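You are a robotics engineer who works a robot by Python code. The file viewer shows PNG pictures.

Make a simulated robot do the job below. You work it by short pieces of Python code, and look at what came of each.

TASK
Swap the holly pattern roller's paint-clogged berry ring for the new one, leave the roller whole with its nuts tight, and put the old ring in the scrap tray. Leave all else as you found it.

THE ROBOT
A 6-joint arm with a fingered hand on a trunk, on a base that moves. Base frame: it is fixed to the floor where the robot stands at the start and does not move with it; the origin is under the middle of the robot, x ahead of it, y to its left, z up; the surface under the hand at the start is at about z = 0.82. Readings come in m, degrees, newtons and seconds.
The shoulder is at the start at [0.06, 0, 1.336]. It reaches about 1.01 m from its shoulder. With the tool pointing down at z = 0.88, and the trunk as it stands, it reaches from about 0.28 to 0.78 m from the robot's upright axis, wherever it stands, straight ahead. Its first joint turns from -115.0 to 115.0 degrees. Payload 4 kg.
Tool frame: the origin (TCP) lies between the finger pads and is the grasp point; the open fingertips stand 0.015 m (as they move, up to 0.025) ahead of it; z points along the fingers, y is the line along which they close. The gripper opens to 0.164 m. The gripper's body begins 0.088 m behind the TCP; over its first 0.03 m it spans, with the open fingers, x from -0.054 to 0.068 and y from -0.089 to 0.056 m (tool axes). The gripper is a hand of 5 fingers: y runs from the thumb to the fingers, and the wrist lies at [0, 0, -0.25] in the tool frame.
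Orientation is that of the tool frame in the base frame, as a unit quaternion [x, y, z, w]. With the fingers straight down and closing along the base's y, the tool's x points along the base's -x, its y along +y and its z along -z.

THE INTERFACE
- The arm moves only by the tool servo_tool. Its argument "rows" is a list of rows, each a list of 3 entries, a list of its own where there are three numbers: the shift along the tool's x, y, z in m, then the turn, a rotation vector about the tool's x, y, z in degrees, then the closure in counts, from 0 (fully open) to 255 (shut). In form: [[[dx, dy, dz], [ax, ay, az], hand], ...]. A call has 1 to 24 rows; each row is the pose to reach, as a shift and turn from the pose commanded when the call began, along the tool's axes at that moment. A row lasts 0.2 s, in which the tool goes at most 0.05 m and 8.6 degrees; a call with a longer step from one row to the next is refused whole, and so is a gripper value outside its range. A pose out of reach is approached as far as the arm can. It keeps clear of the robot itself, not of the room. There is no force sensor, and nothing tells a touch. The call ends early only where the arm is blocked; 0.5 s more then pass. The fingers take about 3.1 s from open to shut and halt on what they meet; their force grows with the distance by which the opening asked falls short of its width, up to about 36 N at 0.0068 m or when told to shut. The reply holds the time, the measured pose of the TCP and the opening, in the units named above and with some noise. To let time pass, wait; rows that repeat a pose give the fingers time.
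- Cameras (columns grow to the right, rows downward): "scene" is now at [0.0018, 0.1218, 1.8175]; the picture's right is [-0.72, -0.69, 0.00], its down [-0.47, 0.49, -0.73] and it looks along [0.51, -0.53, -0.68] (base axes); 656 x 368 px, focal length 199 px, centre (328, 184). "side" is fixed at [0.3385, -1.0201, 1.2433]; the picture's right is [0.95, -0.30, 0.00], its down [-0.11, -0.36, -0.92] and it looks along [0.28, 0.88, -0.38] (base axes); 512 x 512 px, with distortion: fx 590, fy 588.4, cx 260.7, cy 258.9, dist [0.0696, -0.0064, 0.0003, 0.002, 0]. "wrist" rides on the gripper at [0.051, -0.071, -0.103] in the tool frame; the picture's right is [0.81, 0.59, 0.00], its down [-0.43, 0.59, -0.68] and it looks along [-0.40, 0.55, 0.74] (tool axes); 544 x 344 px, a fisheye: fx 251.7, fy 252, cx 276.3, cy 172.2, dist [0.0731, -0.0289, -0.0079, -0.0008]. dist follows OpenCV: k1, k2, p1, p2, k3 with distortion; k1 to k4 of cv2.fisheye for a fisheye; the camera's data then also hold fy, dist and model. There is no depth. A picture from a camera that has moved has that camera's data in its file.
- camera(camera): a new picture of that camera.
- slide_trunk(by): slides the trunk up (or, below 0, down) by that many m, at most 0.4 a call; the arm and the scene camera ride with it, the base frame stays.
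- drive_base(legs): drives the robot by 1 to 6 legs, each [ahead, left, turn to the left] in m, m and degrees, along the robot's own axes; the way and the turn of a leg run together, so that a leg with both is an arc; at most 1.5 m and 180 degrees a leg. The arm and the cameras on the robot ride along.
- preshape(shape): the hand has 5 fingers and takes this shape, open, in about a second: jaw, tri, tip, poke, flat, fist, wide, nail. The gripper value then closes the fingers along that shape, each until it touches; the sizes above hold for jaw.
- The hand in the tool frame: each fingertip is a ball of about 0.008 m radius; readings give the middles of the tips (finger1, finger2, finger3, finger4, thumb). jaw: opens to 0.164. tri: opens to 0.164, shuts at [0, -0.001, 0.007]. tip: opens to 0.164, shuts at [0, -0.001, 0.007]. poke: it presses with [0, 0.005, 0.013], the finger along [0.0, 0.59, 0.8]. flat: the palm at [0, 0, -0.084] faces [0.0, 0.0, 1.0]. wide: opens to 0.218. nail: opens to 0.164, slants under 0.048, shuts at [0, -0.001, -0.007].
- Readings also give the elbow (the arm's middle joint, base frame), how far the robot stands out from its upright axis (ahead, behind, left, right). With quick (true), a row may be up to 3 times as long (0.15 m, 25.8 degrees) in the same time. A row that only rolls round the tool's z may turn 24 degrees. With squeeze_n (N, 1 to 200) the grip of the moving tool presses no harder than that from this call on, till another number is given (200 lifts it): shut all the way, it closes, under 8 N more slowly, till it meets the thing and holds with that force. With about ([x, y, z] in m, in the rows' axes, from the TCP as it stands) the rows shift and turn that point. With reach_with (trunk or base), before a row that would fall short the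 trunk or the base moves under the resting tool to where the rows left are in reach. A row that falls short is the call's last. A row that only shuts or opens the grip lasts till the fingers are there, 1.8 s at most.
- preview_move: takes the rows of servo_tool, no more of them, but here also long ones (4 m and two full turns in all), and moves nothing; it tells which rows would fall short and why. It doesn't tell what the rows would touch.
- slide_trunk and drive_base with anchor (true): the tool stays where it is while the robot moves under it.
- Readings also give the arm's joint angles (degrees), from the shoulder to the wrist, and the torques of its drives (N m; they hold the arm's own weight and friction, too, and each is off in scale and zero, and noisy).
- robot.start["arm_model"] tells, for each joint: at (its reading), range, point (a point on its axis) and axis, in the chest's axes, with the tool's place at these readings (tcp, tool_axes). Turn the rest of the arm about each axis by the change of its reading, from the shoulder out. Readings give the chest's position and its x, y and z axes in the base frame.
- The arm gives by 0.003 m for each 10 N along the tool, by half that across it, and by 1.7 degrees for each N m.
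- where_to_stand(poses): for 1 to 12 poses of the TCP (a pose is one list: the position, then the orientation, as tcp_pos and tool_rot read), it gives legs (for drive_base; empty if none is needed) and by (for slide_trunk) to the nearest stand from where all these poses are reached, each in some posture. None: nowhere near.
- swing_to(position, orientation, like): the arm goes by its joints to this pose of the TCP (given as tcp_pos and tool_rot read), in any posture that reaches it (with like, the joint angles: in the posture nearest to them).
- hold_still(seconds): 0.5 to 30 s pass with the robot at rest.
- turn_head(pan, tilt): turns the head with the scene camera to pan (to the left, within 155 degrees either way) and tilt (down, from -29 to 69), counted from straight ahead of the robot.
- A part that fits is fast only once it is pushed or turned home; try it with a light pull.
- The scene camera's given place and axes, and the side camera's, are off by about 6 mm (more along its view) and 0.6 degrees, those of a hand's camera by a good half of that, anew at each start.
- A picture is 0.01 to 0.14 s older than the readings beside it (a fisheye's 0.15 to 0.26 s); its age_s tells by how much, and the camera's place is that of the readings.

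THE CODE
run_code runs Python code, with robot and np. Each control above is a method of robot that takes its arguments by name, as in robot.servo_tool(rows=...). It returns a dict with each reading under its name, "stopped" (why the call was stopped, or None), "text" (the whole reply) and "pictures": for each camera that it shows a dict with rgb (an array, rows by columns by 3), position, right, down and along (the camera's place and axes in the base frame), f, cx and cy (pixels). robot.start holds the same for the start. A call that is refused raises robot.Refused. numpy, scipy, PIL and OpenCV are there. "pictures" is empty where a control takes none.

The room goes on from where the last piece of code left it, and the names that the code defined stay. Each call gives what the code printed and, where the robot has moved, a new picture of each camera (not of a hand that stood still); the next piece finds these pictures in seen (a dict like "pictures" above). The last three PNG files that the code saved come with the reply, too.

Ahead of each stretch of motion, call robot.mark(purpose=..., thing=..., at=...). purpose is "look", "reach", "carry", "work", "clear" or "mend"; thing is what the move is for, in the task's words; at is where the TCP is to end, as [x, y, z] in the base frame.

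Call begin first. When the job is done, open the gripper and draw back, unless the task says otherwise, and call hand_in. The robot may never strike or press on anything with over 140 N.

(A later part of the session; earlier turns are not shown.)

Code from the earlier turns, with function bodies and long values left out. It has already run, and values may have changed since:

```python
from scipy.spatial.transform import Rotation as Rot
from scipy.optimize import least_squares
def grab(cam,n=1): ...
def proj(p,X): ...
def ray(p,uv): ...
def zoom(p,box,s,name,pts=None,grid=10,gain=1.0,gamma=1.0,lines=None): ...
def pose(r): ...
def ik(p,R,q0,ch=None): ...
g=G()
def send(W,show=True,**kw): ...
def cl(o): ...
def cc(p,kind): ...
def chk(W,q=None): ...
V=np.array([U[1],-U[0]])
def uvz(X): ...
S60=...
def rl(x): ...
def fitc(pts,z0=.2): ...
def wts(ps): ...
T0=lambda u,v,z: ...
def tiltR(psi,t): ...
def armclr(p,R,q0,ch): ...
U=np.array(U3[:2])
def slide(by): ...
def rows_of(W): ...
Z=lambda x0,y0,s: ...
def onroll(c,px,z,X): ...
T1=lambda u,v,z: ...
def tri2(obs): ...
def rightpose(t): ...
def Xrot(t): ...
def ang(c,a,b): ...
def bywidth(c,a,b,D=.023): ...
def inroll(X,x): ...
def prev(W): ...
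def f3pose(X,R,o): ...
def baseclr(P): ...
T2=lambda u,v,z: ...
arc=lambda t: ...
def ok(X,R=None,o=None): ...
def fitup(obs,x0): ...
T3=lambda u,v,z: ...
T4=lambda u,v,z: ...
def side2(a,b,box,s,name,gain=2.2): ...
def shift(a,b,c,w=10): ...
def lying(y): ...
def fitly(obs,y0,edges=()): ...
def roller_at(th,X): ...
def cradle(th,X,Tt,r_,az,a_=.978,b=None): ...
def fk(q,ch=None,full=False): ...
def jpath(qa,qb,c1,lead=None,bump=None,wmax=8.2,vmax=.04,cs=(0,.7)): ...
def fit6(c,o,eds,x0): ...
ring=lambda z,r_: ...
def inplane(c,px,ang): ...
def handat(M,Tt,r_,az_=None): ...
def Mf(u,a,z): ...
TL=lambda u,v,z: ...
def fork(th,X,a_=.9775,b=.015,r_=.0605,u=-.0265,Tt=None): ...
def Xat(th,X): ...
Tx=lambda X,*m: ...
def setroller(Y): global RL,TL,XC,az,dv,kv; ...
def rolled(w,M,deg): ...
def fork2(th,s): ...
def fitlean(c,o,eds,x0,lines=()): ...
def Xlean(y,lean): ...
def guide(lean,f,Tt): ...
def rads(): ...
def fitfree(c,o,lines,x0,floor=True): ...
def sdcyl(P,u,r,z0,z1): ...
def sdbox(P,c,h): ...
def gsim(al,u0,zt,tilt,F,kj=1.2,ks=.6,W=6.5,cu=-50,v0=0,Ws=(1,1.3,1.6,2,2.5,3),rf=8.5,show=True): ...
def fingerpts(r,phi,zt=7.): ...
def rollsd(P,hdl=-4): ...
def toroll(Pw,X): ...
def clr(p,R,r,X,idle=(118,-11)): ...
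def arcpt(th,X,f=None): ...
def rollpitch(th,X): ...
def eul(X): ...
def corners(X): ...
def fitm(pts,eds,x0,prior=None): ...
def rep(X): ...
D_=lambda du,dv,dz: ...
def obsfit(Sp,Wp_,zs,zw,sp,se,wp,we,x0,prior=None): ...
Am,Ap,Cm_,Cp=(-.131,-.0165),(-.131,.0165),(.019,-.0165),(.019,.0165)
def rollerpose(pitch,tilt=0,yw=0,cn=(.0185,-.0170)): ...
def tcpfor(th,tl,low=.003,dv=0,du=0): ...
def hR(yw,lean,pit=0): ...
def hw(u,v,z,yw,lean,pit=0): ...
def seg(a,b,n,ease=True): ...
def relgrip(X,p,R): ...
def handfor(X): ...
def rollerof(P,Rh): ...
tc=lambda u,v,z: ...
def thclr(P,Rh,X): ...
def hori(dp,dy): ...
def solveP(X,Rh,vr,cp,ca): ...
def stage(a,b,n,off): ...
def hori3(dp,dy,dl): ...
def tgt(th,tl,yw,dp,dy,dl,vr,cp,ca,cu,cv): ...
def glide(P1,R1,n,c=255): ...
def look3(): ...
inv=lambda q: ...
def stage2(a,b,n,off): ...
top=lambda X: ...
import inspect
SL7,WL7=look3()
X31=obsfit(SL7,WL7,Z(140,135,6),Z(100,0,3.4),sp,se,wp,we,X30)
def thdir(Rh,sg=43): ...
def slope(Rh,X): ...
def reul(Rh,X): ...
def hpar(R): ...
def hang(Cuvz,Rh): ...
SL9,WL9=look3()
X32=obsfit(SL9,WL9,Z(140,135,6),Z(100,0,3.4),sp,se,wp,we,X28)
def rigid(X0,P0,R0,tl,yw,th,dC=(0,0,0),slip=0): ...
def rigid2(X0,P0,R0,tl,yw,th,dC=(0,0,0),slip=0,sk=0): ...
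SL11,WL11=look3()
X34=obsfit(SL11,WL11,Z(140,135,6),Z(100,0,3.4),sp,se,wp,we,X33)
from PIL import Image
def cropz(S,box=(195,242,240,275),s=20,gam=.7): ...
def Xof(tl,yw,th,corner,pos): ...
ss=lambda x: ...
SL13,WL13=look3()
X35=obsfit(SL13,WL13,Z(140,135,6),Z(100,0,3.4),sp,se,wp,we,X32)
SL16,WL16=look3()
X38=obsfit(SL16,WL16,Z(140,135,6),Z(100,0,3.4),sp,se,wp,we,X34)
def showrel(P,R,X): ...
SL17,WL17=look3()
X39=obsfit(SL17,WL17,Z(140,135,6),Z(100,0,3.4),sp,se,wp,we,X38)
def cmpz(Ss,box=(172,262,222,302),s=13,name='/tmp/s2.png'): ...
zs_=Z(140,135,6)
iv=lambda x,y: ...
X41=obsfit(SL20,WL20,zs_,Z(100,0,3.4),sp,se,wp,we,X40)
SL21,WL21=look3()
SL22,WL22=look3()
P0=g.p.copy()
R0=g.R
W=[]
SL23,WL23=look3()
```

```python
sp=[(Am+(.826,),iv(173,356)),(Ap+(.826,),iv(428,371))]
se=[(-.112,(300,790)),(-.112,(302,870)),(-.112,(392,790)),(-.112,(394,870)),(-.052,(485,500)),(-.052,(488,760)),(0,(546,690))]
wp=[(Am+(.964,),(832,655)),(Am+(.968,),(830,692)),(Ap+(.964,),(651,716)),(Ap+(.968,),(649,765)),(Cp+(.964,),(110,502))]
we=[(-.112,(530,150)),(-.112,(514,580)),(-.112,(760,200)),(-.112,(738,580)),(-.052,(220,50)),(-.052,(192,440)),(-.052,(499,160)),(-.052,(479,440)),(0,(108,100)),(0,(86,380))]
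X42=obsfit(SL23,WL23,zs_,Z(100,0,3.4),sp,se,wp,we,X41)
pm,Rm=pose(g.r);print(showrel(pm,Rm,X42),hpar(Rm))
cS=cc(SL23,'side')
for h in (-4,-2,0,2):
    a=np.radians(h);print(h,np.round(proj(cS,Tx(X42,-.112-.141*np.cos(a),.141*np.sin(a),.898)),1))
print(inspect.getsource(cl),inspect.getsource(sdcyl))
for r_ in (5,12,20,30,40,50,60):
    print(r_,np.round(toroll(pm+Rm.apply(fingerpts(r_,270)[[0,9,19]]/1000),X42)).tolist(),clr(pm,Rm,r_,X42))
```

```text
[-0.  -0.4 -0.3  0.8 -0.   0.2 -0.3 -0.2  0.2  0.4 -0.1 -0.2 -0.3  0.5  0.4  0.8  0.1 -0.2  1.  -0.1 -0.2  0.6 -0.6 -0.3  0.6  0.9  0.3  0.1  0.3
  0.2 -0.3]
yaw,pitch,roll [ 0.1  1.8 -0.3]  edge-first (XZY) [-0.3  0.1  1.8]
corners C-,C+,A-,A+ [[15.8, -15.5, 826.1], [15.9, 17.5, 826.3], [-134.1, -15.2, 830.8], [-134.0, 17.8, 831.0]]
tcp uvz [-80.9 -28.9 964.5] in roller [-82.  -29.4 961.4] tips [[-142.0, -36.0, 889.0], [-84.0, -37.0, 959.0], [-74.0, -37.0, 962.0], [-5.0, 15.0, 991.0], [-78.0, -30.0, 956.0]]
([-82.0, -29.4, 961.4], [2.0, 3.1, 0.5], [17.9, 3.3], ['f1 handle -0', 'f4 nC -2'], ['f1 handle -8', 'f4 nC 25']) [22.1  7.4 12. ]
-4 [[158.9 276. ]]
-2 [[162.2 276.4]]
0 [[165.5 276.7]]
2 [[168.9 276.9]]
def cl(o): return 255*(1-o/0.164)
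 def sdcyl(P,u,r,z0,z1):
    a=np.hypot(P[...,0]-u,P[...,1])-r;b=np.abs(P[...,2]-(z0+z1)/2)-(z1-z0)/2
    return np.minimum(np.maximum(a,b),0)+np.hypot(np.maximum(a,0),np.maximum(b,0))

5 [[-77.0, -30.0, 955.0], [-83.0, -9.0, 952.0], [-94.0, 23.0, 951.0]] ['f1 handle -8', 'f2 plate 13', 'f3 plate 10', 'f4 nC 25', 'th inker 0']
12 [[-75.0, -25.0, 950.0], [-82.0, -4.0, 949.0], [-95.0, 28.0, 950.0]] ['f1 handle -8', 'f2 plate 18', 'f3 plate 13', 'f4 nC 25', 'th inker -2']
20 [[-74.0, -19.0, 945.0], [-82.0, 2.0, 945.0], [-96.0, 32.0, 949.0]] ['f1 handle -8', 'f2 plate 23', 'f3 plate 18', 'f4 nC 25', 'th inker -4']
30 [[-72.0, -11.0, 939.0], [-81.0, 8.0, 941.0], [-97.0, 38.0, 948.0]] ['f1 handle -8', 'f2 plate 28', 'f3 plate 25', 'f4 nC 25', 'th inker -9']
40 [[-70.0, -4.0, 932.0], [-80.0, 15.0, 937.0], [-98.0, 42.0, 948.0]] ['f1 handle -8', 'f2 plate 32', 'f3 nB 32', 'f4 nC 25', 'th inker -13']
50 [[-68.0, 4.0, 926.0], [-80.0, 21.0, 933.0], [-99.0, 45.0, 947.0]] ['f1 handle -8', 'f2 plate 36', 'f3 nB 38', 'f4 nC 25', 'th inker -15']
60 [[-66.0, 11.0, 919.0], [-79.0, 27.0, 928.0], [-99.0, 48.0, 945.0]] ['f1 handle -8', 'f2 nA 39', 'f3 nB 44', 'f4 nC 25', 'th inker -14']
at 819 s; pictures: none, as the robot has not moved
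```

```python
def dense(F): return np.r_[np.linspace(F[0],F[9],12),np.linspace(F[10],F[19],16),np.linspace(F[20],F[29],14)] if len(F)==30 else F
def allclr(P,R,r_,X,idles=((118,-11),)):
    o={}
    for nm,ph in (('f2',54),('f3',126),('th',270)):
        o[nm]=rollsd(toroll(P+R.apply(dense(fingerpts(r_,ph))/1000),X),hdl=1)
    for i,(ri,zi) in enumerate(idles):
        for nm,ph in (('f1',342),('f4',198)):
            d=np.array([np.cos(np.radians(ph)),np.sin(np.radians(ph)),0]);F=np.linspace(d*ri+[0,0,zi],d*46-[0,0,88],30)
            o[nm+str(i)]=rollsd(toroll(P+R.apply(F/1000),X),hdl=1)
    return o
rs=[5,8,13,19,26,34,43,52,60];N=len(rs)
def posek(y): return pm+D_(*y[:3]),hori3(*(np.array(hp0)+y[3:]))
hp0=hpar(Rm)
q0=np.array(g.r['joint angles']);ch0=np.array(g.r['chest position'])
Jq=np.array([(ik(*posek(np.eye(6)[i]*3),q0,ch0)[0]-ik(*posek(np.zeros(6)),q0,ch0)[0])/3 for i in range(6)])
def resid(Y):
    Y=Y.reshape(N,6);res=[];prevs=[np.zeros(6),np.zeros(6)]
    for k in range(N):
        P,R=posek(Y[k]);o=allclr(P,R,rs[k],X42,((93,5),(105,-2),(118,-11)) if k<3 else ((118,-11),))
        for nm,d in o.items():
            want=(3.5+min(k,6)*.5) if nm=='th' else 7
            res+= [(3 if nm=='th' else .6)*max(0,want-(v-9)) for v in d.values()]
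        q=q0+Y[k]@Jq;res+=[2*max(0,q[5]-79),2*max(0,-170.3-q[6])]
        res+=list(.12*(Y[k]-prevs[-1])*[1,1,1,1.5,1.5,1.5]);
        if k>0: res+=list(.3*(Y[k]-2*prevs[-1]+prevs[-2])*[1,1,1,1.5,1.5,1.5])
        prevs.append(Y[k])
    return np.array(res)
Y0=np.array([[-1-.2*r_,3+.2*r_,0,-3,-2,0] for r_ in rs],float)
import time;t0=time.time()
s=least_squares(resid,Y0.ravel(),diff_step=None,x_scale=1,max_nfev=25);Yr=s.x.reshape(N,6);print(time.time()-t0,s.cost)
for k in range(N):
    P,R=posek(Yr[k]);o=allclr(P,R,rs[k],X42,((93,5),(118,-11)))
    print(rs[k],np.round(Yr[k],1),np.round((q0+Yr[k]@Jq)[5:],1),'th',{a:round(o['th'][a]-9,1) for a in('plate','post','inker')},{n:round(min(d.values())-9) for n,d in o.items() if n!='th'},np.round(toroll(P[None]+R.apply(fingerpts(rs[k],270)[:1]/1000),X42)[0]))
```

```text
8.657918214797974 233.7295935676601
5 [-1.2  6.2 -1.  -7.5 -3.8  4. ] [  79.  -159.1] th {'plate': np.float64(3.1), 'post': np.float64(1.6), 'inker': np.float64(1.7)} {'f2': 7, 'f3': 3, 'f10': 8, 'f40': 2, 'f11': 2, 'f41': 27} [-79. -24. 953.]
8 [ -2.3  10.2   0.  -15.5  -4.5   4.7] [  79.1 -149.8] th {'plate': np.float64(3.9), 'post': np.float64(1.9), 'inker': np.float64(1.9)} {'f2': 5, 'f3': 0, 'f10': 11, 'f40': 0, 'f11': 4, 'f41': 25} [-81. -18. 951.]
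13 [ -3.9  12.4   0.3 -22.3  -2.5   2.6] [  79. -144.] th {'plate': np.float64(4.1), 'post': np.float64(2.4), 'inker': np.float64(2.4)} {'f2': 6, 'f3': 1, 'f10': 9, 'f40': -1, 'f11': 3, 'f41': 19} [-84. -12. 948.]
19 [ -6.1  16.2   0.  -28.8   2.8  -2.8] [  79.1 -140.9] th {'plate': np.float64(4.9), 'post': np.float64(3.2), 'inker': np.float64(3.2)} {'f2': 5, 'f3': 3, 'f10': 8, 'f40': -5, 'f11': 13, 'f41': 10} [-87.  -2. 944.]
26 [ -6.6  20.6   2.8 -32.6   6.   -7.7] [  78.1 -139.6] th {'plate': np.float64(5.6), 'post': np.float64(5.2), 'inker': np.float64(5.2)} {'f2': 6, 'f3': 5, 'f10': 17, 'f40': -5, 'f11': 29, 'f41': 8} [-87.  10. 945.]
34 [ -7.   23.2   5.5 -34.5   7.7 -10.4] [  77.6 -138.9] th {'plate': np.float64(9.3), 'post': np.float64(10.7), 'inker': np.float64(9.7)} {'f2': 9, 'f3': 9, 'f10': 25, 'f40': -5, 'f11': 39, 'f41': 7} [-88.  21. 945.]
43 [ -7.5  24.7   7.9 -35.3   8.6 -11.8] [  77.5 -138.5] th {'plate': np.float64(15.6), 'post': np.float64(18.1), 'inker': np.float64(15.8)} {'f2': 15, 'f3': 16, 'f10': 27, 'f40': -5, 'f11': 45, 'f41': 7} [-88.  31. 944.]
52 [ -7.8  25.7  10.  -35.7   9.  -12.5] [  77.5 -138.4] th {'plate': np.float64(23.0), 'post': np.float64(25.9), 'inker': np.float64(22.4)} {'f2': 21, 'f3': 24, 'f10': 29, 'f40': -6, 'f11': 47, 'f41': 7} [-87.  41. 943.]
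60 [ -8.2  26.4  11.9 -35.9   9.3 -12.9] [  77.6 -138.3] th {'plate': np.float64(30.2), 'post': np.float64(33.2), 'inker': np.float64(28.8)} {'f2': 27, 'f3': 29, 'f10': 30, 'f40': -6, 'f11': 49, 'f41': 8} [-87.  49. 942.]
at 819 s; pictures: none, as the robot has not moved
```

```python
rs=[7,10,15,21,28,35,43,52];N=len(rs)
def resid(Y,wr=2.6):
    Y=Y.reshape(N,6);res=[];prevs=[np.zeros(6),np.zeros(6)];w=np.array([1,1,1,wr,wr,wr])
    for k in range(N):
        P,R=posek(Y[k]);o=allclr(P,R,rs[k],X42,((93,5),(105,-2),(118,-11)) if k<1 else ((118,-11),))
        for nm,d in o.items():
            want=(3+min(k,6)*.4) if nm=='th' else (4 if nm[:2] in('f1','f4') and k<1 else 7)
            res+= [(3 if nm=='th' else .9)*max(0,want-(v-9)) for v in d.values()]
        q=q0+Y[k]@Jq;res+=[2*max(0,q[5]-79),2*max(0,-170.3-q[6])]
        res+=list(.25*(Y[k]-prevs[-1])*w)
        if k>0: res+=list(.3*(Y[k]-2*prevs[-1]+prevs[-2])*w)
        prevs.append(Y[k])
    return np.array(res)
Y0=np.array([[-1-.2*r_,3+.3*r_,0,-3-.2*r_,0,0] for r_ in rs],float)
s=least_squares(resid,Y0.ravel(),max_nfev=40);Yr=s.x.reshape(N,6);print(s.cost)
def tab(Yr,rs):
  for k in range(len(rs)):
    P,R=posek(Yr[k]);o=allclr(P,R,rs[k],X42,((93,5),(118,-11)))
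    print(rs[k],np.round(Yr[k],1),np.round(ik(P,R,q0,ch0)[0][5:],1),'th',[float(round(o['th'][a]-9,1)) for a in('plate','post','inker')],{n:round(min(d.values())-9) for n,d in o.items() if n!='th'},np.round(toroll(P[None]+R.apply(fingerpts(rs[k],270)[:1]/1000),X42)[0]))
tab(Yr,rs)
```

```text
141.68584519296886
7 [-1.4  4.5  0.5 -8.2 -2.9  2.4] [  79.4 -159.6] th [2.7, 1.7, 1.8] {'f2': 9, 'f3': 6, 'f10': 8, 'f40': -1, 'f11': 2, 'f41': 24} [-79. -24. 953.]
10 [ -1.7   4.8   0.1 -17.   -2.5   3.2] [  82.9 -150.7] th [3.3, 2.1, 2.2] {'f2': 11, 'f3': 7, 'f10': 13, 'f40': -9, 'f11': 5, 'f41': 16} [-81. -22. 950.]
15 [ -3.4   8.1   0.2 -23.8  -1.1   2.1] [  85.8 -145.5] th [3.6, 2.6, 2.6] {'f2': 11, 'f3': 7, 'f10': 11, 'f40': -6, 'f11': 5, 'f41': 11} [-84. -14. 946.]
21 [ -5.3  13.9   2.  -27.5   0.2   0.1] [  87.3 -143.3] th [5.0, 3.0, 2.9] {'f2': 9, 'f3': 6, 'f10': 10, 'f40': -4, 'f11': 11, 'f41': 13} [-86.  -3. 945.]
28 [ -5.6  18.7   3.4 -29.2   0.7  -1.2] [  87.8 -142.3] th [8.6, 4.4, 4.4] {'f2': 10, 'f3': 7, 'f10': 12, 'f40': -4, 'f11': 16, 'f41': 16} [-87.   7. 942.]
35 [ -5.9  20.8   4.  -29.9   1.   -1.8] [  88.1 -141.8] th [13.5, 7.1, 7.5] {'f2': 13, 'f3': 10, 'f10': 13, 'f40': -4, 'f11': 19, 'f41': 17} [-88.  15. 939.]
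43 [ -6.1  21.7   4.2 -30.2   1.1  -2. ] [  88.2 -141.6] th [19.8, 11.3, 11.5] {'f2': 18, 'f3': 14, 'f10': 14, 'f40': -4, 'f11': 20, 'f41': 17} [-88.  23. 934.]
52 [ -6.3  22.3   4.3 -30.4   1.2  -2.2] [  88.2 -141.5] th [27.2, 16.9, 16.6] {'f2': 24, 'f3': 19, 'f10': 14, 'f40': -4, 'f11': 21, 'f41': 18} [-89.  31. 929.]
at 819 s; pictures: none, as the robot has not moved
```

```python
rng=np.random.default_rng(0);Ys=rng.uniform([-15,0,-8,-32,-10,-16],[5,35,15,2,10,6],(200,6));Qs=np.array([ik(*posek(y),q0,ch0)[0][5:] for y in Ys])
iu=np.triu_indices(6);feat=lambda y:np.r_[1,y,np.outer(y,y)[iu]]
Cq=np.linalg.lstsq(np.array([feat(y) for y in Ys]),Qs,rcond=None)[0];print(np.abs(np.array([feat(y) for y in Ys])@Cq-Qs).max(0))
def resid(Y,wr=2.6):
    Y=Y.reshape(N,6);res=[];prevs=[np.zeros(6),np.zeros(6)];w=np.array([1,1,1,wr,wr,wr])
    for k in range(N):
        P,R=posek(Y[k]);o=allclr(P,R,rs[k],X42,((93,5),(105,-2),(118,-11)) if k<1 else ((118,-11),))
        for nm,d in o.items():
            want=(3+min(k,6)*.4) if nm=='th' else (4 if nm[:2] in('f1','f4') and k<1 else 7)
            res+= [(3 if nm=='th' else .9)*max(0,want-(v-9)) for v in d.values()]
        q=feat(Y[k])@Cq;res+=[4*max(0,q[0]-79),2*max(0,-170.3-q[1])]
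        res+=list(.25*(Y[k]-prevs[-1])*w)
        if k>0: res+=list(.3*(Y[k]-2*prevs[-1]+prevs[-2])*w)
        prevs.append(Y[k])
    return np.array(res)
s=least_squares(resid,Y0.ravel(),max_nfev=40);Yr=s.x.reshape(N,6);print(s.cost);tab(Yr,rs)
```

```text
[0.4244 0.5026]
165.68176742762904
7 [-1.2  4.5  0.2 -8.1 -3.4  1.4] [  78.1 -159.8] th [2.8, 1.6, 1.7] {'f2': 10, 'f3': 6, 'f10': 8, 'f40': 0, 'f11': 2, 'f41': 24} [-79. -24. 953.]
10 [ -1.1   4.3  -1.9 -16.4  -3.9   0.4] [  79.1 -151.2] th [3.3, 1.8, 1.9] {'f2': 12, 'f3': 7, 'f10': 12, 'f40': -7, 'f11': 5, 'f41': 18} [-80. -22. 948.]
15 [ -2.7   7.2  -3.  -22.4  -3.5  -2.6] [  79.2 -145.9] th [3.5, 2.2, 2.2] {'f2': 13, 'f3': 7, 'f10': 9, 'f40': -4, 'f11': 4, 'f41': 15} [-83. -14. 944.]
21 [ -5.2  14.   -0.7 -25.4  -2.4  -5.8] [  79.1 -143.9] th [4.5, 2.8, 2.8] {'f2': 10, 'f3': 5, 'f10': 6, 'f40': -1, 'f11': 7, 'f41': 18} [-86.  -2. 943.]
28 [ -5.5  17.1   0.9 -26.7  -1.7  -7.4] [  79.  -143.1] th [7.7, 4.6, 4.6] {'f2': 12, 'f3': 7, 'f10': 8, 'f40': 0, 'f11': 11, 'f41': 20} [-87.   8. 941.]
35 [ -5.7  18.5   1.5 -27.2  -1.4  -8.1] [  79.  -142.7] th [12.1, 7.3, 7.5] {'f2': 16, 'f3': 11, 'f10': 8, 'f40': 1, 'f11': 13, 'f41': 21} [-88.  16. 939.]
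43 [ -5.7  19.1   1.8 -27.5  -1.2  -8.4] [  79.  -142.6] th [18.0, 11.7, 11.6] {'f2': 22, 'f3': 16, 'f10': 9, 'f40': 1, 'f11': 14, 'f41': 21} [-88.  23. 935.]
52 [ -5.8  19.5   2.  -27.7  -1.1  -8.6] [  79.  -142.4] th [25.1, 17.6, 17.0] {'f2': 29, 'f3': 21, 'f10': 9, 'f40': 1, 'f11': 15, 'f41': 21} [-89.  31. 931.]
at 819 s; pictures: none, as the robot has not moved
```

```python
offR=g.R*Rm.inv();offP=g.p-pm;pm0,Rm0=pm.copy(),Rm
def cmdk(y,c):
    P,R=pm0+D_(*y[:3]),hori3(*(np.array(hp0)+y[3:]));return (P+offP,offR*R,c)
yA=np.array([-1.4,4.3,-.2,-7,-2.8,1.2])
W=[cmdk(yA*ss(k/7),255 if k<3 else 249) for k in range(1,8)]+[cmdk(yA,249)]*2
chk(W)
robot.mark(purpose="clear",thing="holly pattern roller",at=[float(x) for x in W[-1][0]])
r=send(W)
SL24,WL24=look3();cmpz((SL24,S60))
p,R=pose(g.r);print(showrel(p,R,X42),hpar(R),uvz(pm0+D_(*yA[:3])))
```

```text
rows 9 q min [ -19.   37.    0.   90.   52.   78. -170.] max [ -18.   37.    0.   93.   57.   78. -161.] end [ -19.   37.    0.   90.   52.   78. -161.]
t 821.2 stop None tcp [ 0.5096 -0.1104  0.9643] err mm [-1.4 -0.  -3.3] rot err [-0.1 -0.   0.3] yaw 66.5 open 0.0037
  q [-19.4, 36.8, 0.0, 90.2, 51.8, 78.2, -161.6] tq [0.6, -22.21, 2.15, -10.37, 1.02, 0.74, -0.41] chest z 1.0699
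  tips [[112.4, -37.1, -10.6], [6.6, 8.1, 7.1], [-6.1, 7.9, 7.6], [-113.2, -35.7, -12.2], [-0.4, -10.7, 6.3]]
[-83.5 -23.4 964.3]
([-84.6, -23.8, 961.1], [2.0, 0.8, 2.8], [19.4, 1.4], ['f1 handle 2', 'f4 nC 1'], ['f1 handle -6', 'f4 nC 25']) [15.3  4.6 13. ] [-82.3 -24.6 964.3]
at 821 s; pictures: scene, wrist, side, s.png, w.png, s2.png
```

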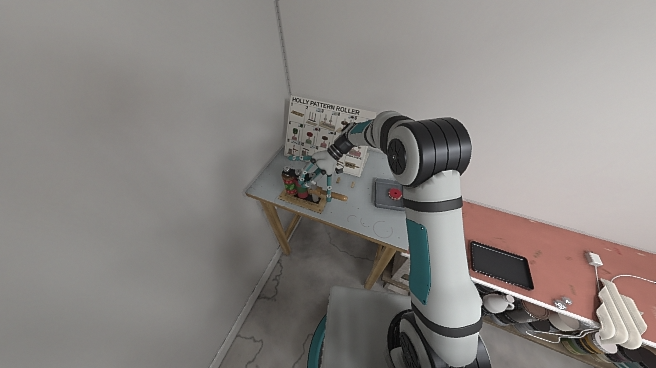

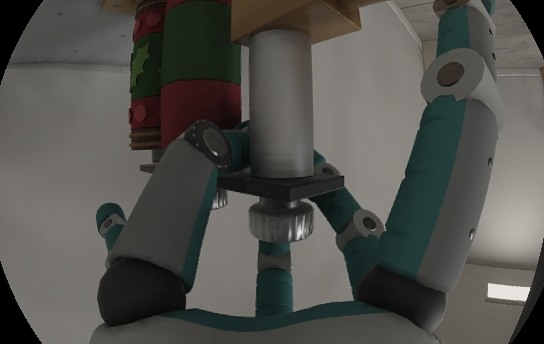

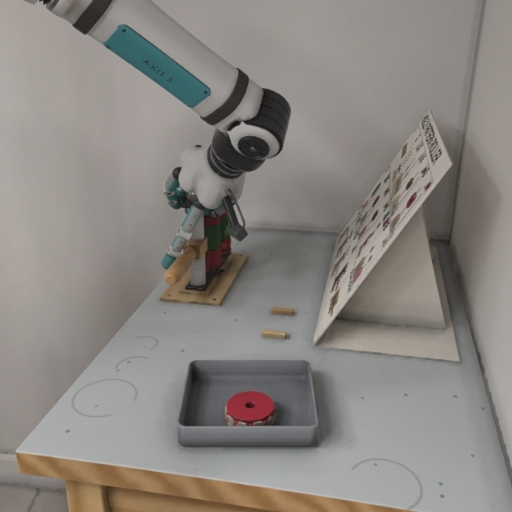

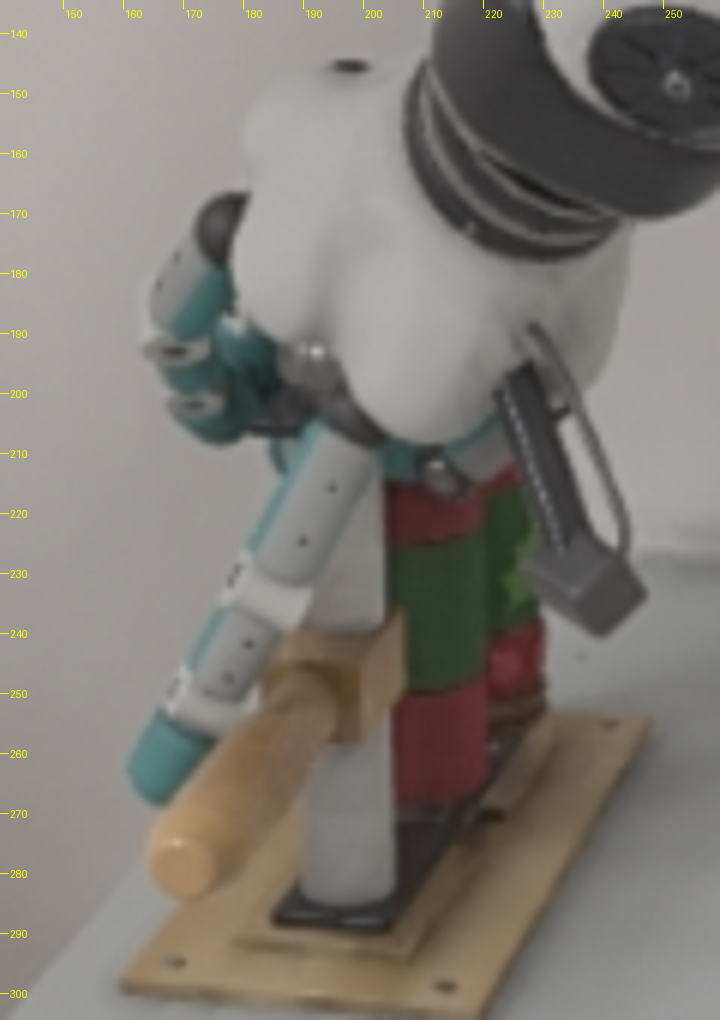

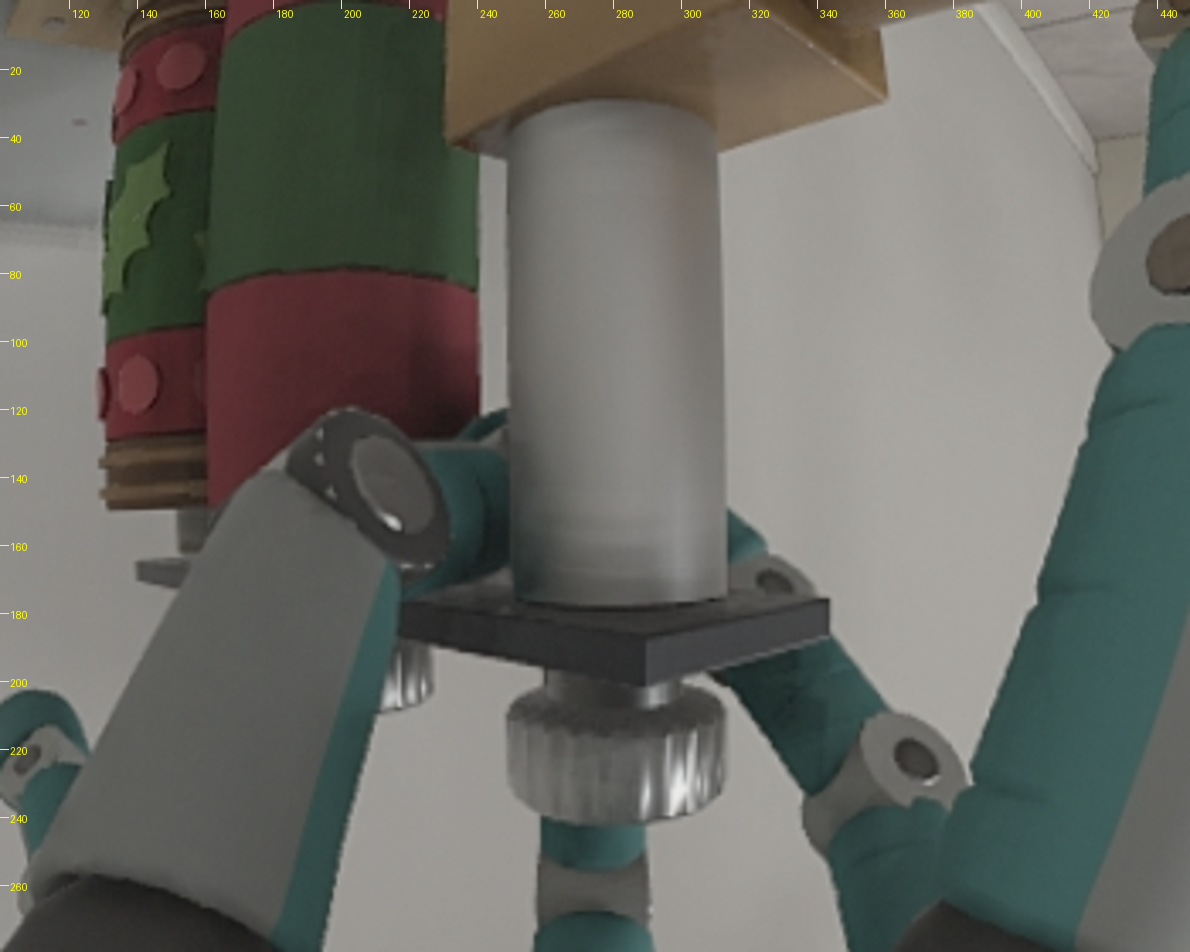

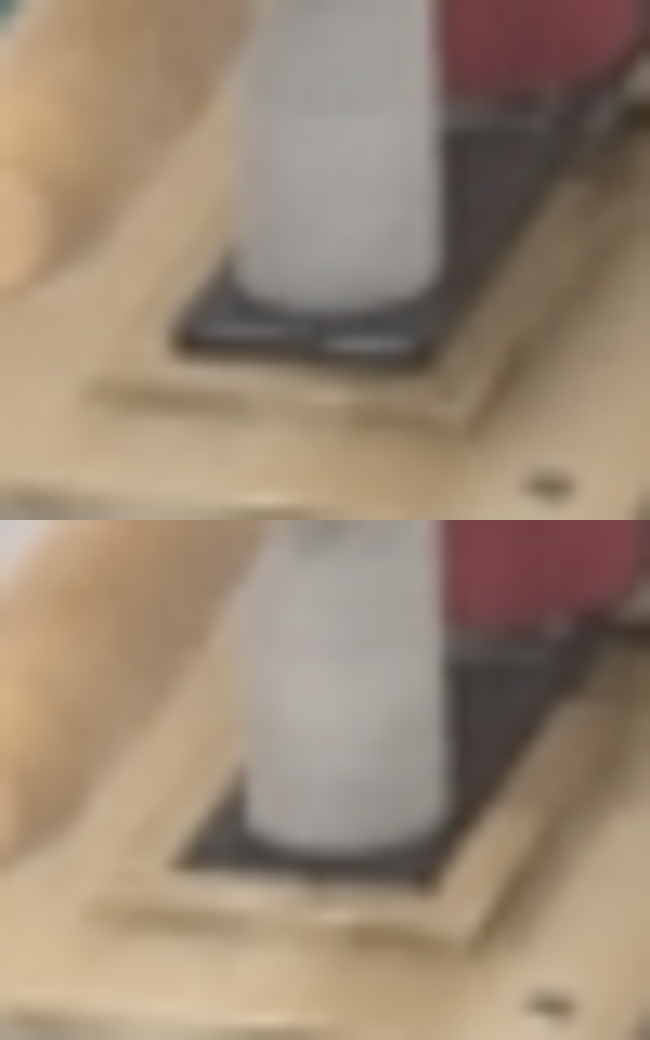

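```python
offP=g.p-p;offR=g.R*R.inv()
ycur=np.r_[uvz(p)-uvz(pm0),hpar(R)-hp0];print(ycur)
c_of=lambda r_:255*(1-(2*r_-16)/164)
yB=Yr[1].copy();yC=Yr[2].copy()
W=[cmdk(ycur+(yB-ycur)*f,249) for f in (.12,.4,.72,1)]+[cmdk(yB+(yC-yB)*f,c) for f,c in ((.4,243),(.75,238),(.95,233),(1,233),(1,233))]
chk(W)
robot.mark(purpose="clear",thing="holly pattern roller",at=[float(x) for x in W[-1][0]])
r=send(W)
SL25,WL25=look3();cmpz((SL25,S60))
p,R=pose(g.r);ycur=np.r_[uvz(p)-uvz(pm0),hpar(R)-hp0];print(ycur,yC);tab([ycur],[15])
```

```text
[-2.6  5.5 -0.2 -6.8 -2.8  1. ]
rows 9 q min [ -24.   37.    0.   83.   37.   78. -160.] max [ -20.   37.    0.   90.   51.   79. -145.] end [ -24.   37.    0.   83.   37.   79. -145.]
t 823.0 stop None tcp [ 0.51   -0.1119  0.9608] err mm [-2.4 -0.6 -4. ] rot err [0.2 0.3 0.1] yaw 56.0 open 0.0138
  q [-23.8, 37.3, 0.0, 83.4, 37.4, 79.5, -145.8] tq [1.37, -21.71, 1.77, -10.81, 0.83, 0.5, -0.34] chest z 1.0699
  tips [[112.4, -37.1, -10.6], [9.1, 12.2, 7.4], [-8.9, 12.1, 6.8], [-113.2, -35.7, -12.2], [0.1, -14.9, 6.5]]
[-84.6 -22.3 960.8]
[ -3.7   6.6  -3.7 -22.3  -3.7  -2.2] [ -2.7055   7.2488  -2.9959 -22.4469  -3.5463  -2.5749]
15 [ -3.7   6.6  -3.7 -22.3  -3.7  -2.2] [  79.3 -146. ] th [4.3, 0.9, 3.4] {'f2': 14, 'f3': 8, 'f10': 10, 'f40': -5, 'f11': 4, 'f41': 14} [-84. -15. 943.]
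at 823 s; pictures: scene, wrist, side, s.png, w.png, s2.png
```

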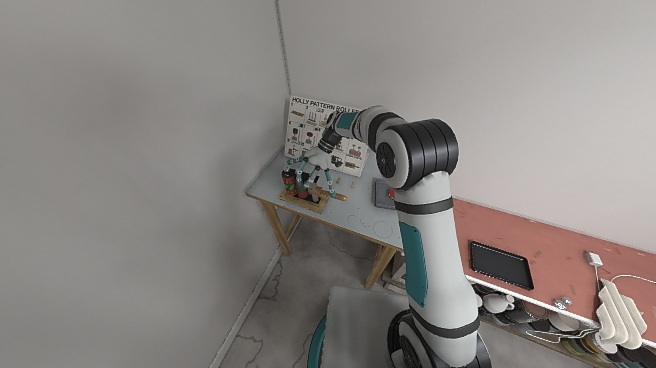

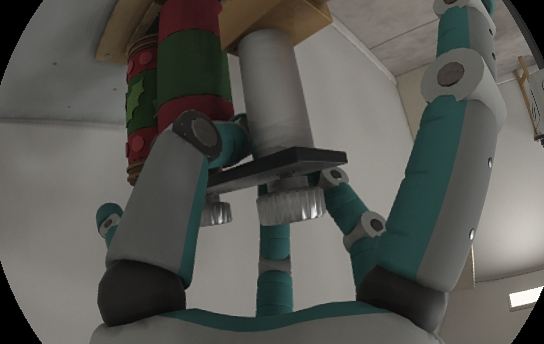

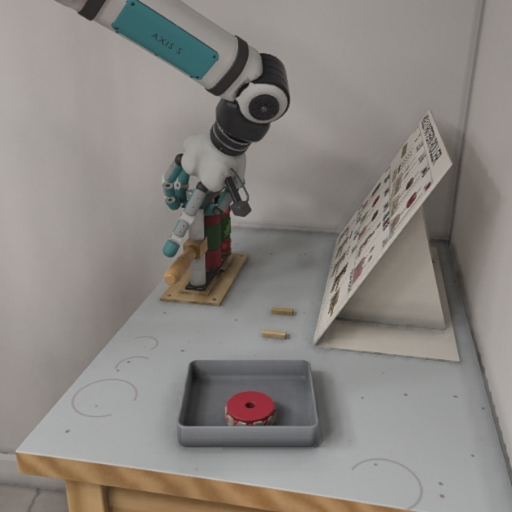

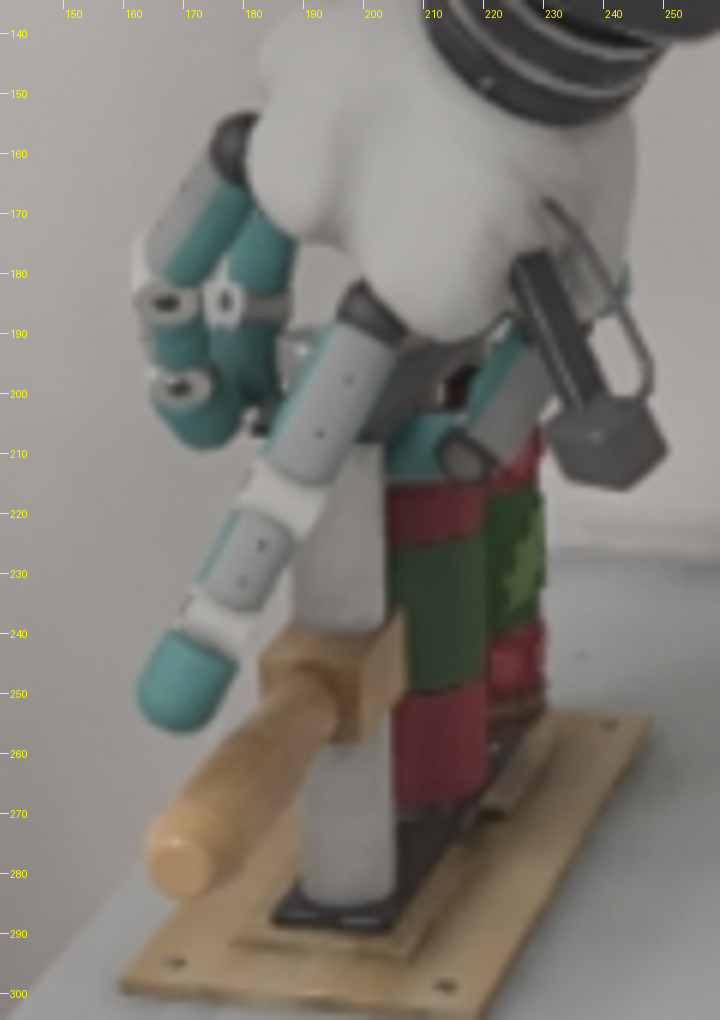

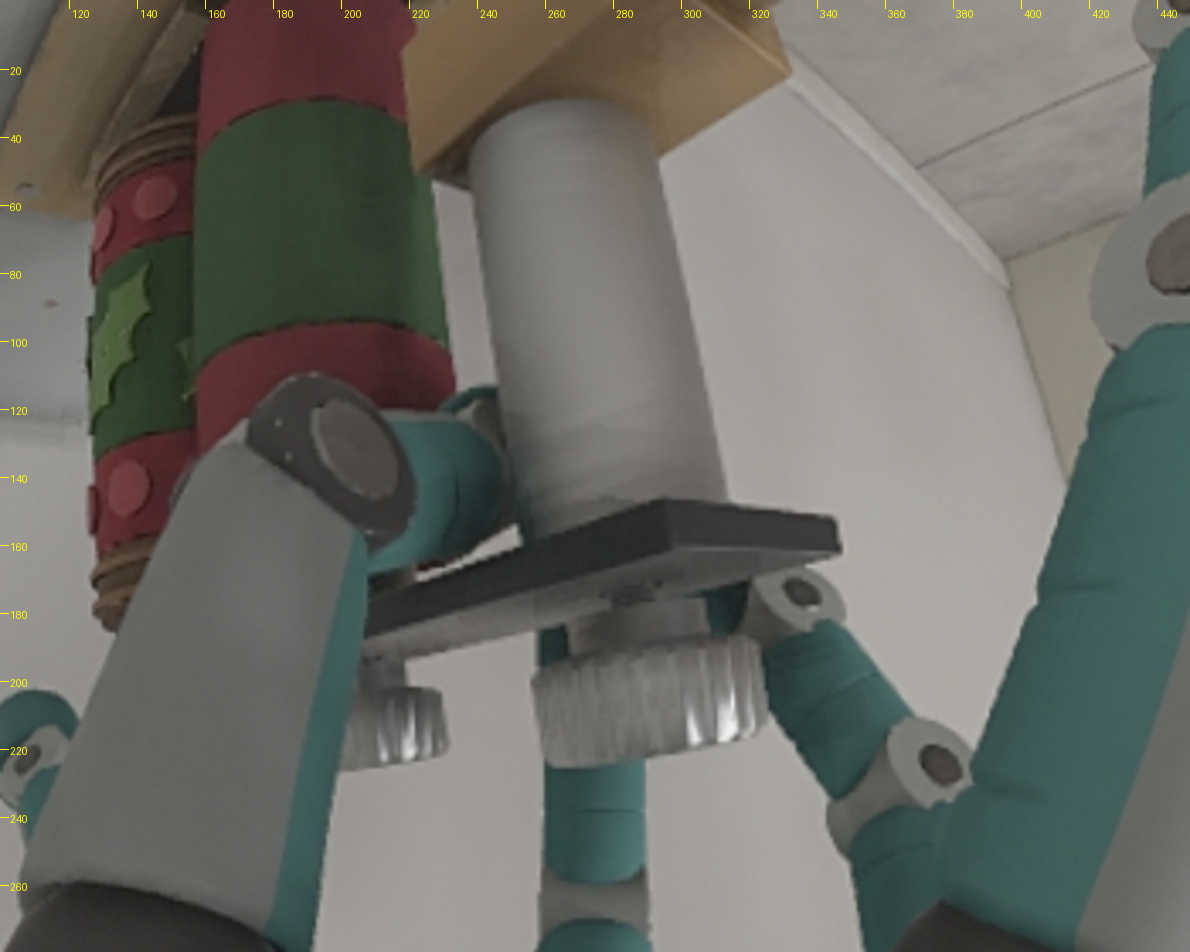

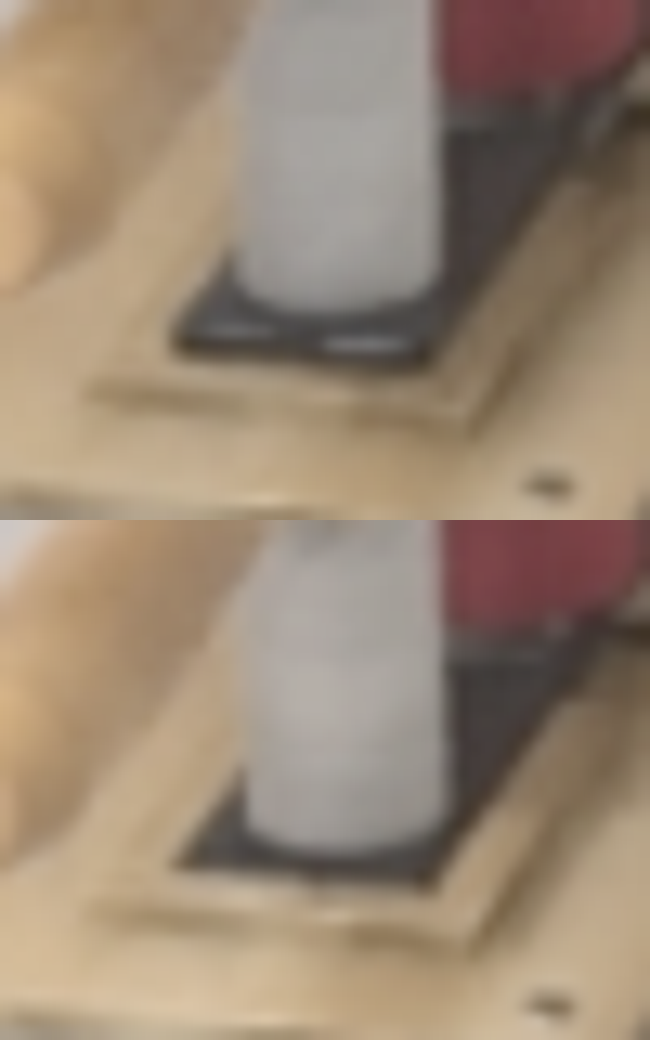

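```python
Wn=grab('wrist',12)
zoom(Wn,(185,135,355,235),7,'/tmp/w.png',grid=20,gamma=.55)
a=np.asarray(Wn['rgb'],float)[140:232,190:352][::-1,::-1];a=np.clip(a/150,0,1)**.7*255
Image.fromarray(a.astype(np.uint8)).resize((a.shape[1]*8,a.shape[0]*8),Image.LANCZOS).save('/tmp/w2.png')
cw=cc(Wn,'wrist')
for z_ in (.964,.968,.970,.972,.974,.984):
    print(z_,np.round(proj(cw,[Tx(X42,-.112,0,z_),Tx(X42,-.131,.0165,z_),Tx(X42,-.052,0,z_)]),1).tolist())
print(toroll(np.array(cw['position'])[None],X42))
```

```text
0.964 [[284.4, 160.2], [297.0, 144.8], [204.6, 184.8]]
0.968 [[286.1, 170.0], [299.3, 157.6], [205.5, 191.8]]
0.97 [[286.9, 174.9], [300.5, 164.1], [206.0, 195.3]]
0.972 [[287.8, 179.8], [301.6, 170.7], [206.5, 198.8]]
0.974 [[288.6, 184.8], [302.8, 177.2], [207.0, 202.3]]
0.984 [[292.8, 209.8], [308.5, 210.5], [209.6, 219.9]]
[[-174.1724   77.7955  980.0905]]
at 823 s; pictures: w.png, w2.png
```

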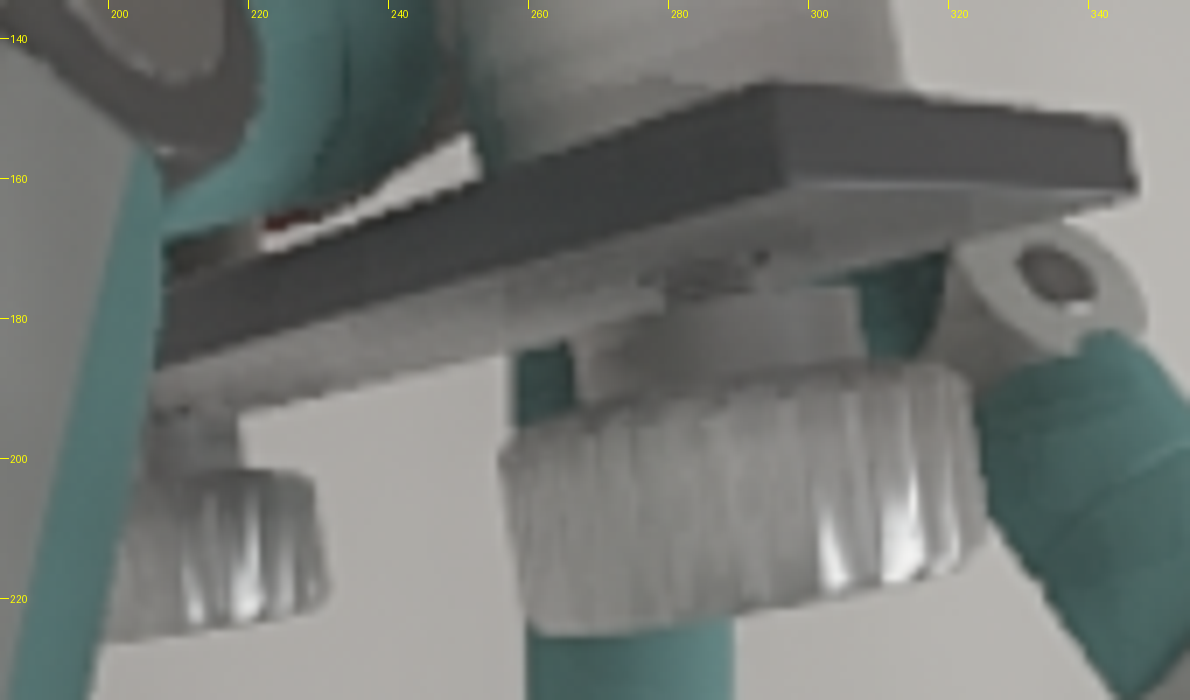

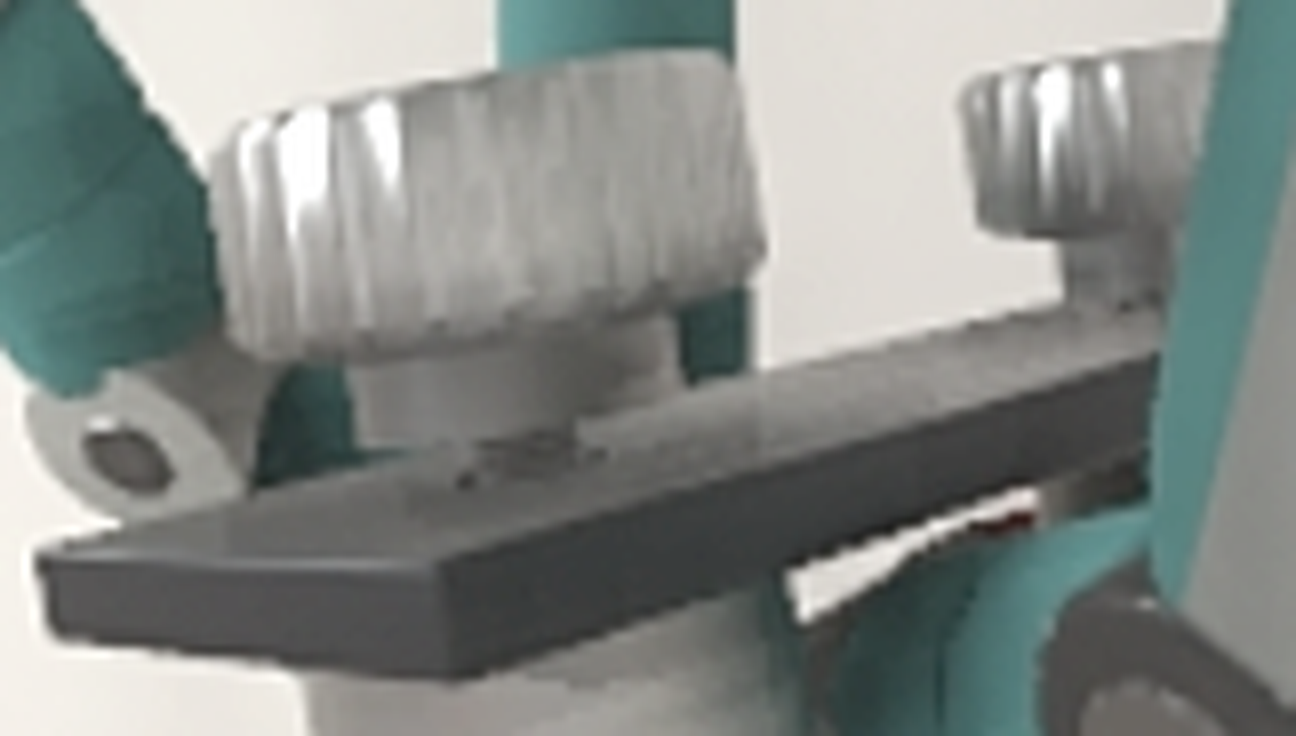

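```python
def zcyl(Wp,X,px,u0,r_=12.5):
    o,d=ray(cc(Wp,'wrist'),px);o_=toroll(np.array(o)[None],X)[0];d_=toroll(np.array(o+d)[None],X)[0]-o_
    a=d_[0]**2+d_[1]**2;b=2*((o_[0]-u0)*d_[0]+o_[1]*d_[1]);c=(o_[0]-u0)**2+o_[1]**2-r_**2;t=(-b-np.sqrt(b*b-4*a*c))/2/a;return round(float((o_+t*d_)[2]),1)
zw_=Z(100,0,3.4)
for nm,Wp,X,pa,pc in [('7',WL7,X31,(625,795),(195,614)),('9',WL9,X32,(575,823),(138,559)),('11',WL11,X34,(603,836),(127,594)),('13',WL13,X35,(588,823),(127,603)),('16',WL16,X38,(606,833),(116,614)),('17',WL17,X39,(595,846),(205,617)),('23',WL23,X42,(602,862),(205,619))]:
    print(nm,'A',zcyl(Wp,X,zw_(*pa),-112),'C',zcyl(Wp,X,zw_(*pc),0))
```

```text
7 A 983.4 C 983.8
9 A 983.9 C 983.8
11 A 983.7 C 984.3
13 A 984.8 C 984.8
16 A 984.0 C 984.9
17 A 983.8 C 983.0
23 A 984.9 C 983.5
at 823 s; pictures: none, as the robot has not moved
```

```python
z7_=lambda x,y:(185+x/7-.5,135+y/7-.5)
print(Z(185,135,7)(700,350),z7_(700,350))
z7_=Z(185,135,7)
def zpt(Wp,X,px,uv):
    o,d=ray(cc(Wp,'wrist'),px);o_=toroll(np.array(o)[None],X)[0];d_=toroll(np.array(o+d)[None],X)[0]-o_
    t=((np.array(uv)-o_[:2])@d_[:2])/(d_[:2]@d_[:2]);return np.round(o_+t*d_,1)
print('plate Ap top',zpt(Wn,X42,z7_(786,180),(-131,16.5)),'bottom',zpt(Wn,X42,z7_(775,82),(-131,16.5)))
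print('plate Am top',zpt(Wn,X42,z7_(1139,192),(-131,-16.5)),'bottom',zpt(Wn,X42,z7_(1126,120),(-131,-16.5)))
def zedge(px,v):
    o,d=ray(cc(Wn,'wrist'),px);o_=toroll(np.array(o)[None],X42)[0];d_=toroll(np.array(o+d)[None],X42)[0]-o_;return np.round(o_+d_*(v-o_[1])/d_[1],1)
print('plate +v top edge',zedge(z7_(400,302),16.5),zedge(z7_(170,368),16.5))
print('A hole dots',zpt(Wn,X42,z7_(762,257),(-112,0)),zpt(Wn,X42,z7_(645,281),(-112,0)),' B dots',zpt(Wn,X42,z7_(185,411),(-52,0)))
print('A collar bottom near',zcyl(Wn,X42,z7_(712,298),-112,8),'sides',zpt(Wn,X42,z7_(858,286),(-112,0)),zpt(Wn,X42,z7_(570,341),(-112,0)))
print('A head bottom near',zcyl(Wn,X42,z7_(735,378),-112),'top',zcyl(Wn,X42,z7_(755,615),-112))
print('B head bottom near',zcyl(Wn,X42,z7_(180,478),-52),'top',zcyl(Wn,X42,z7_(190,636),-52),'collar side',zpt(Wn,X42,z7_(238,420),(-52,0)))
zoom(Wn,(195,180,240,230),22,'/tmp/w.png',grid=10,gamma=.6)
```

```text
[284.5 184.5] (284.5, 184.5)
plate Ap top [-130.3   17.   968.6] bottom [-130.5   16.9  964.3]
plate Am top [-131.   -16.5  968.8] bottom [-131.   -16.5  964.5]
plate +v top edge [-103.7   16.5  969. ] [-81.1  16.5 968.9]
A hole dots [-114.2   -1.7  969. ] [-109.     2.6  969.2]  B dots [-53.6  -2.4 969.2]
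A collar bottom near 971.6 sides [-118.5   -4.4  971.6] [-105.7    6.1  971.9]
A head bottom near 976.1 top 987.8
B head bottom near 975.0 top 986.6 collar side [-56.1  -5.8 970.6]
at 823 s; pictures: w.png
```

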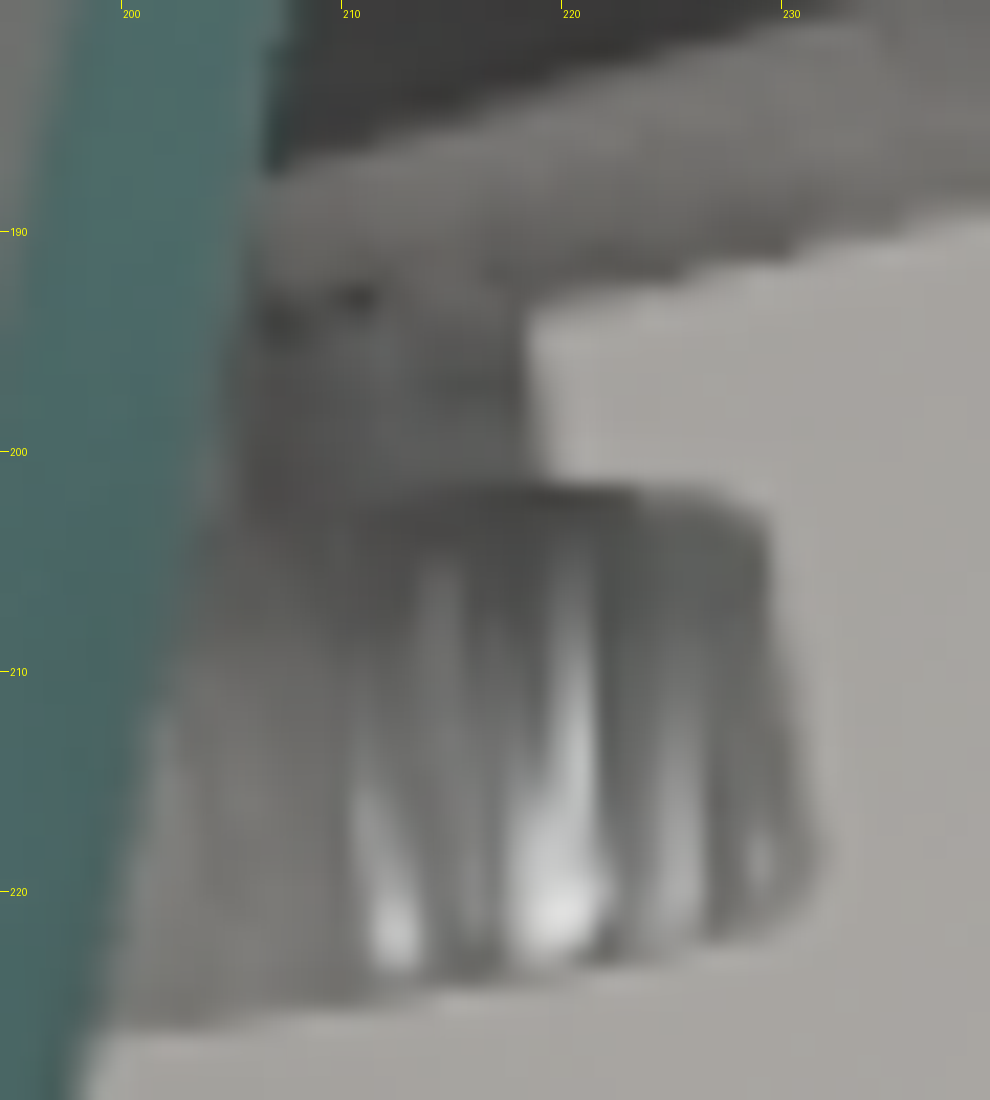

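```python
offP=g.p-p;offR=g.R*R.inv()
y3,y4,y5=Yr[3].copy(),Yr[4].copy(),Yr[5].copy()
for y in (y3,y4,y5): y[0]+=.5
W=[cmdk(ycur+(y3-ycur)*f,c) for f,c in ((.15,233),(.45,227),(.75,221),(1,215))]+[cmdk(y3+(y4-y3)*f,c) for f,c in ((.5,204),(1,193))]+[cmdk(y5,171),cmdk(Yr[6],146),cmdk(Yr[7],118),cmdk(Yr[7],95),cmdk(Yr[7],95)]
chk(W)
robot.mark(purpose="clear",thing="holly pattern roller",at=[float(x) for x in W[-1][0]])
r=send(W)
SL26,WL26=look3();cmpz((SL26,S60))
p,R=pose(g.r);ycur=np.r_[uvz(p)-uvz(pm0),hpar(R)-hp0];print(ycur);tab([ycur],[59])
```

```text
rows 11 q min [ -26.   37.    0.   80.   29.   79. -145.] max [ -24.   37.    0.   83.   37.   79. -142.] end [ -26.   37.    0.   80.   29.   79. -142.]
t 826.5 stop None tcp [ 0.5192 -0.1193  0.9665] err mm [-3.3  0.1 -3.9] rot err [0.  0.2 0. ] yaw 56.0 open 0.1027
  q [-26.0, 36.7, 0.0, 80.1, 29.0, 79.0, -142.1] tq [0.85, -21.84, 1.63, -11.71, 0.73, 0.46, -0.39] chest z 1.0699
  tips [[112.4, -37.1, -10.6], [34.9, 48.1, 6.0], [-34.8, 48.3, 7.9], [-113.2, -35.7, -12.2], [0.0, -60.2, 7.2]]
[-86.5 -10.6 966.5]
[ -5.6  18.3   2.  -27.8  -1.3  -8.8]
59 [ -5.6  18.3   2.  -27.8  -1.3  -8.8] [  78.7 -142.2] th [29.6, 21.5, 20.6] {'f2': 34, 'f3': 27, 'f10': 10, 'f40': 1, 'f11': 15, 'f41': 20} [-89.  36. 927.]
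at 827 s; pictures: scene, wrist, side, s.png, w.png, s2.png
```

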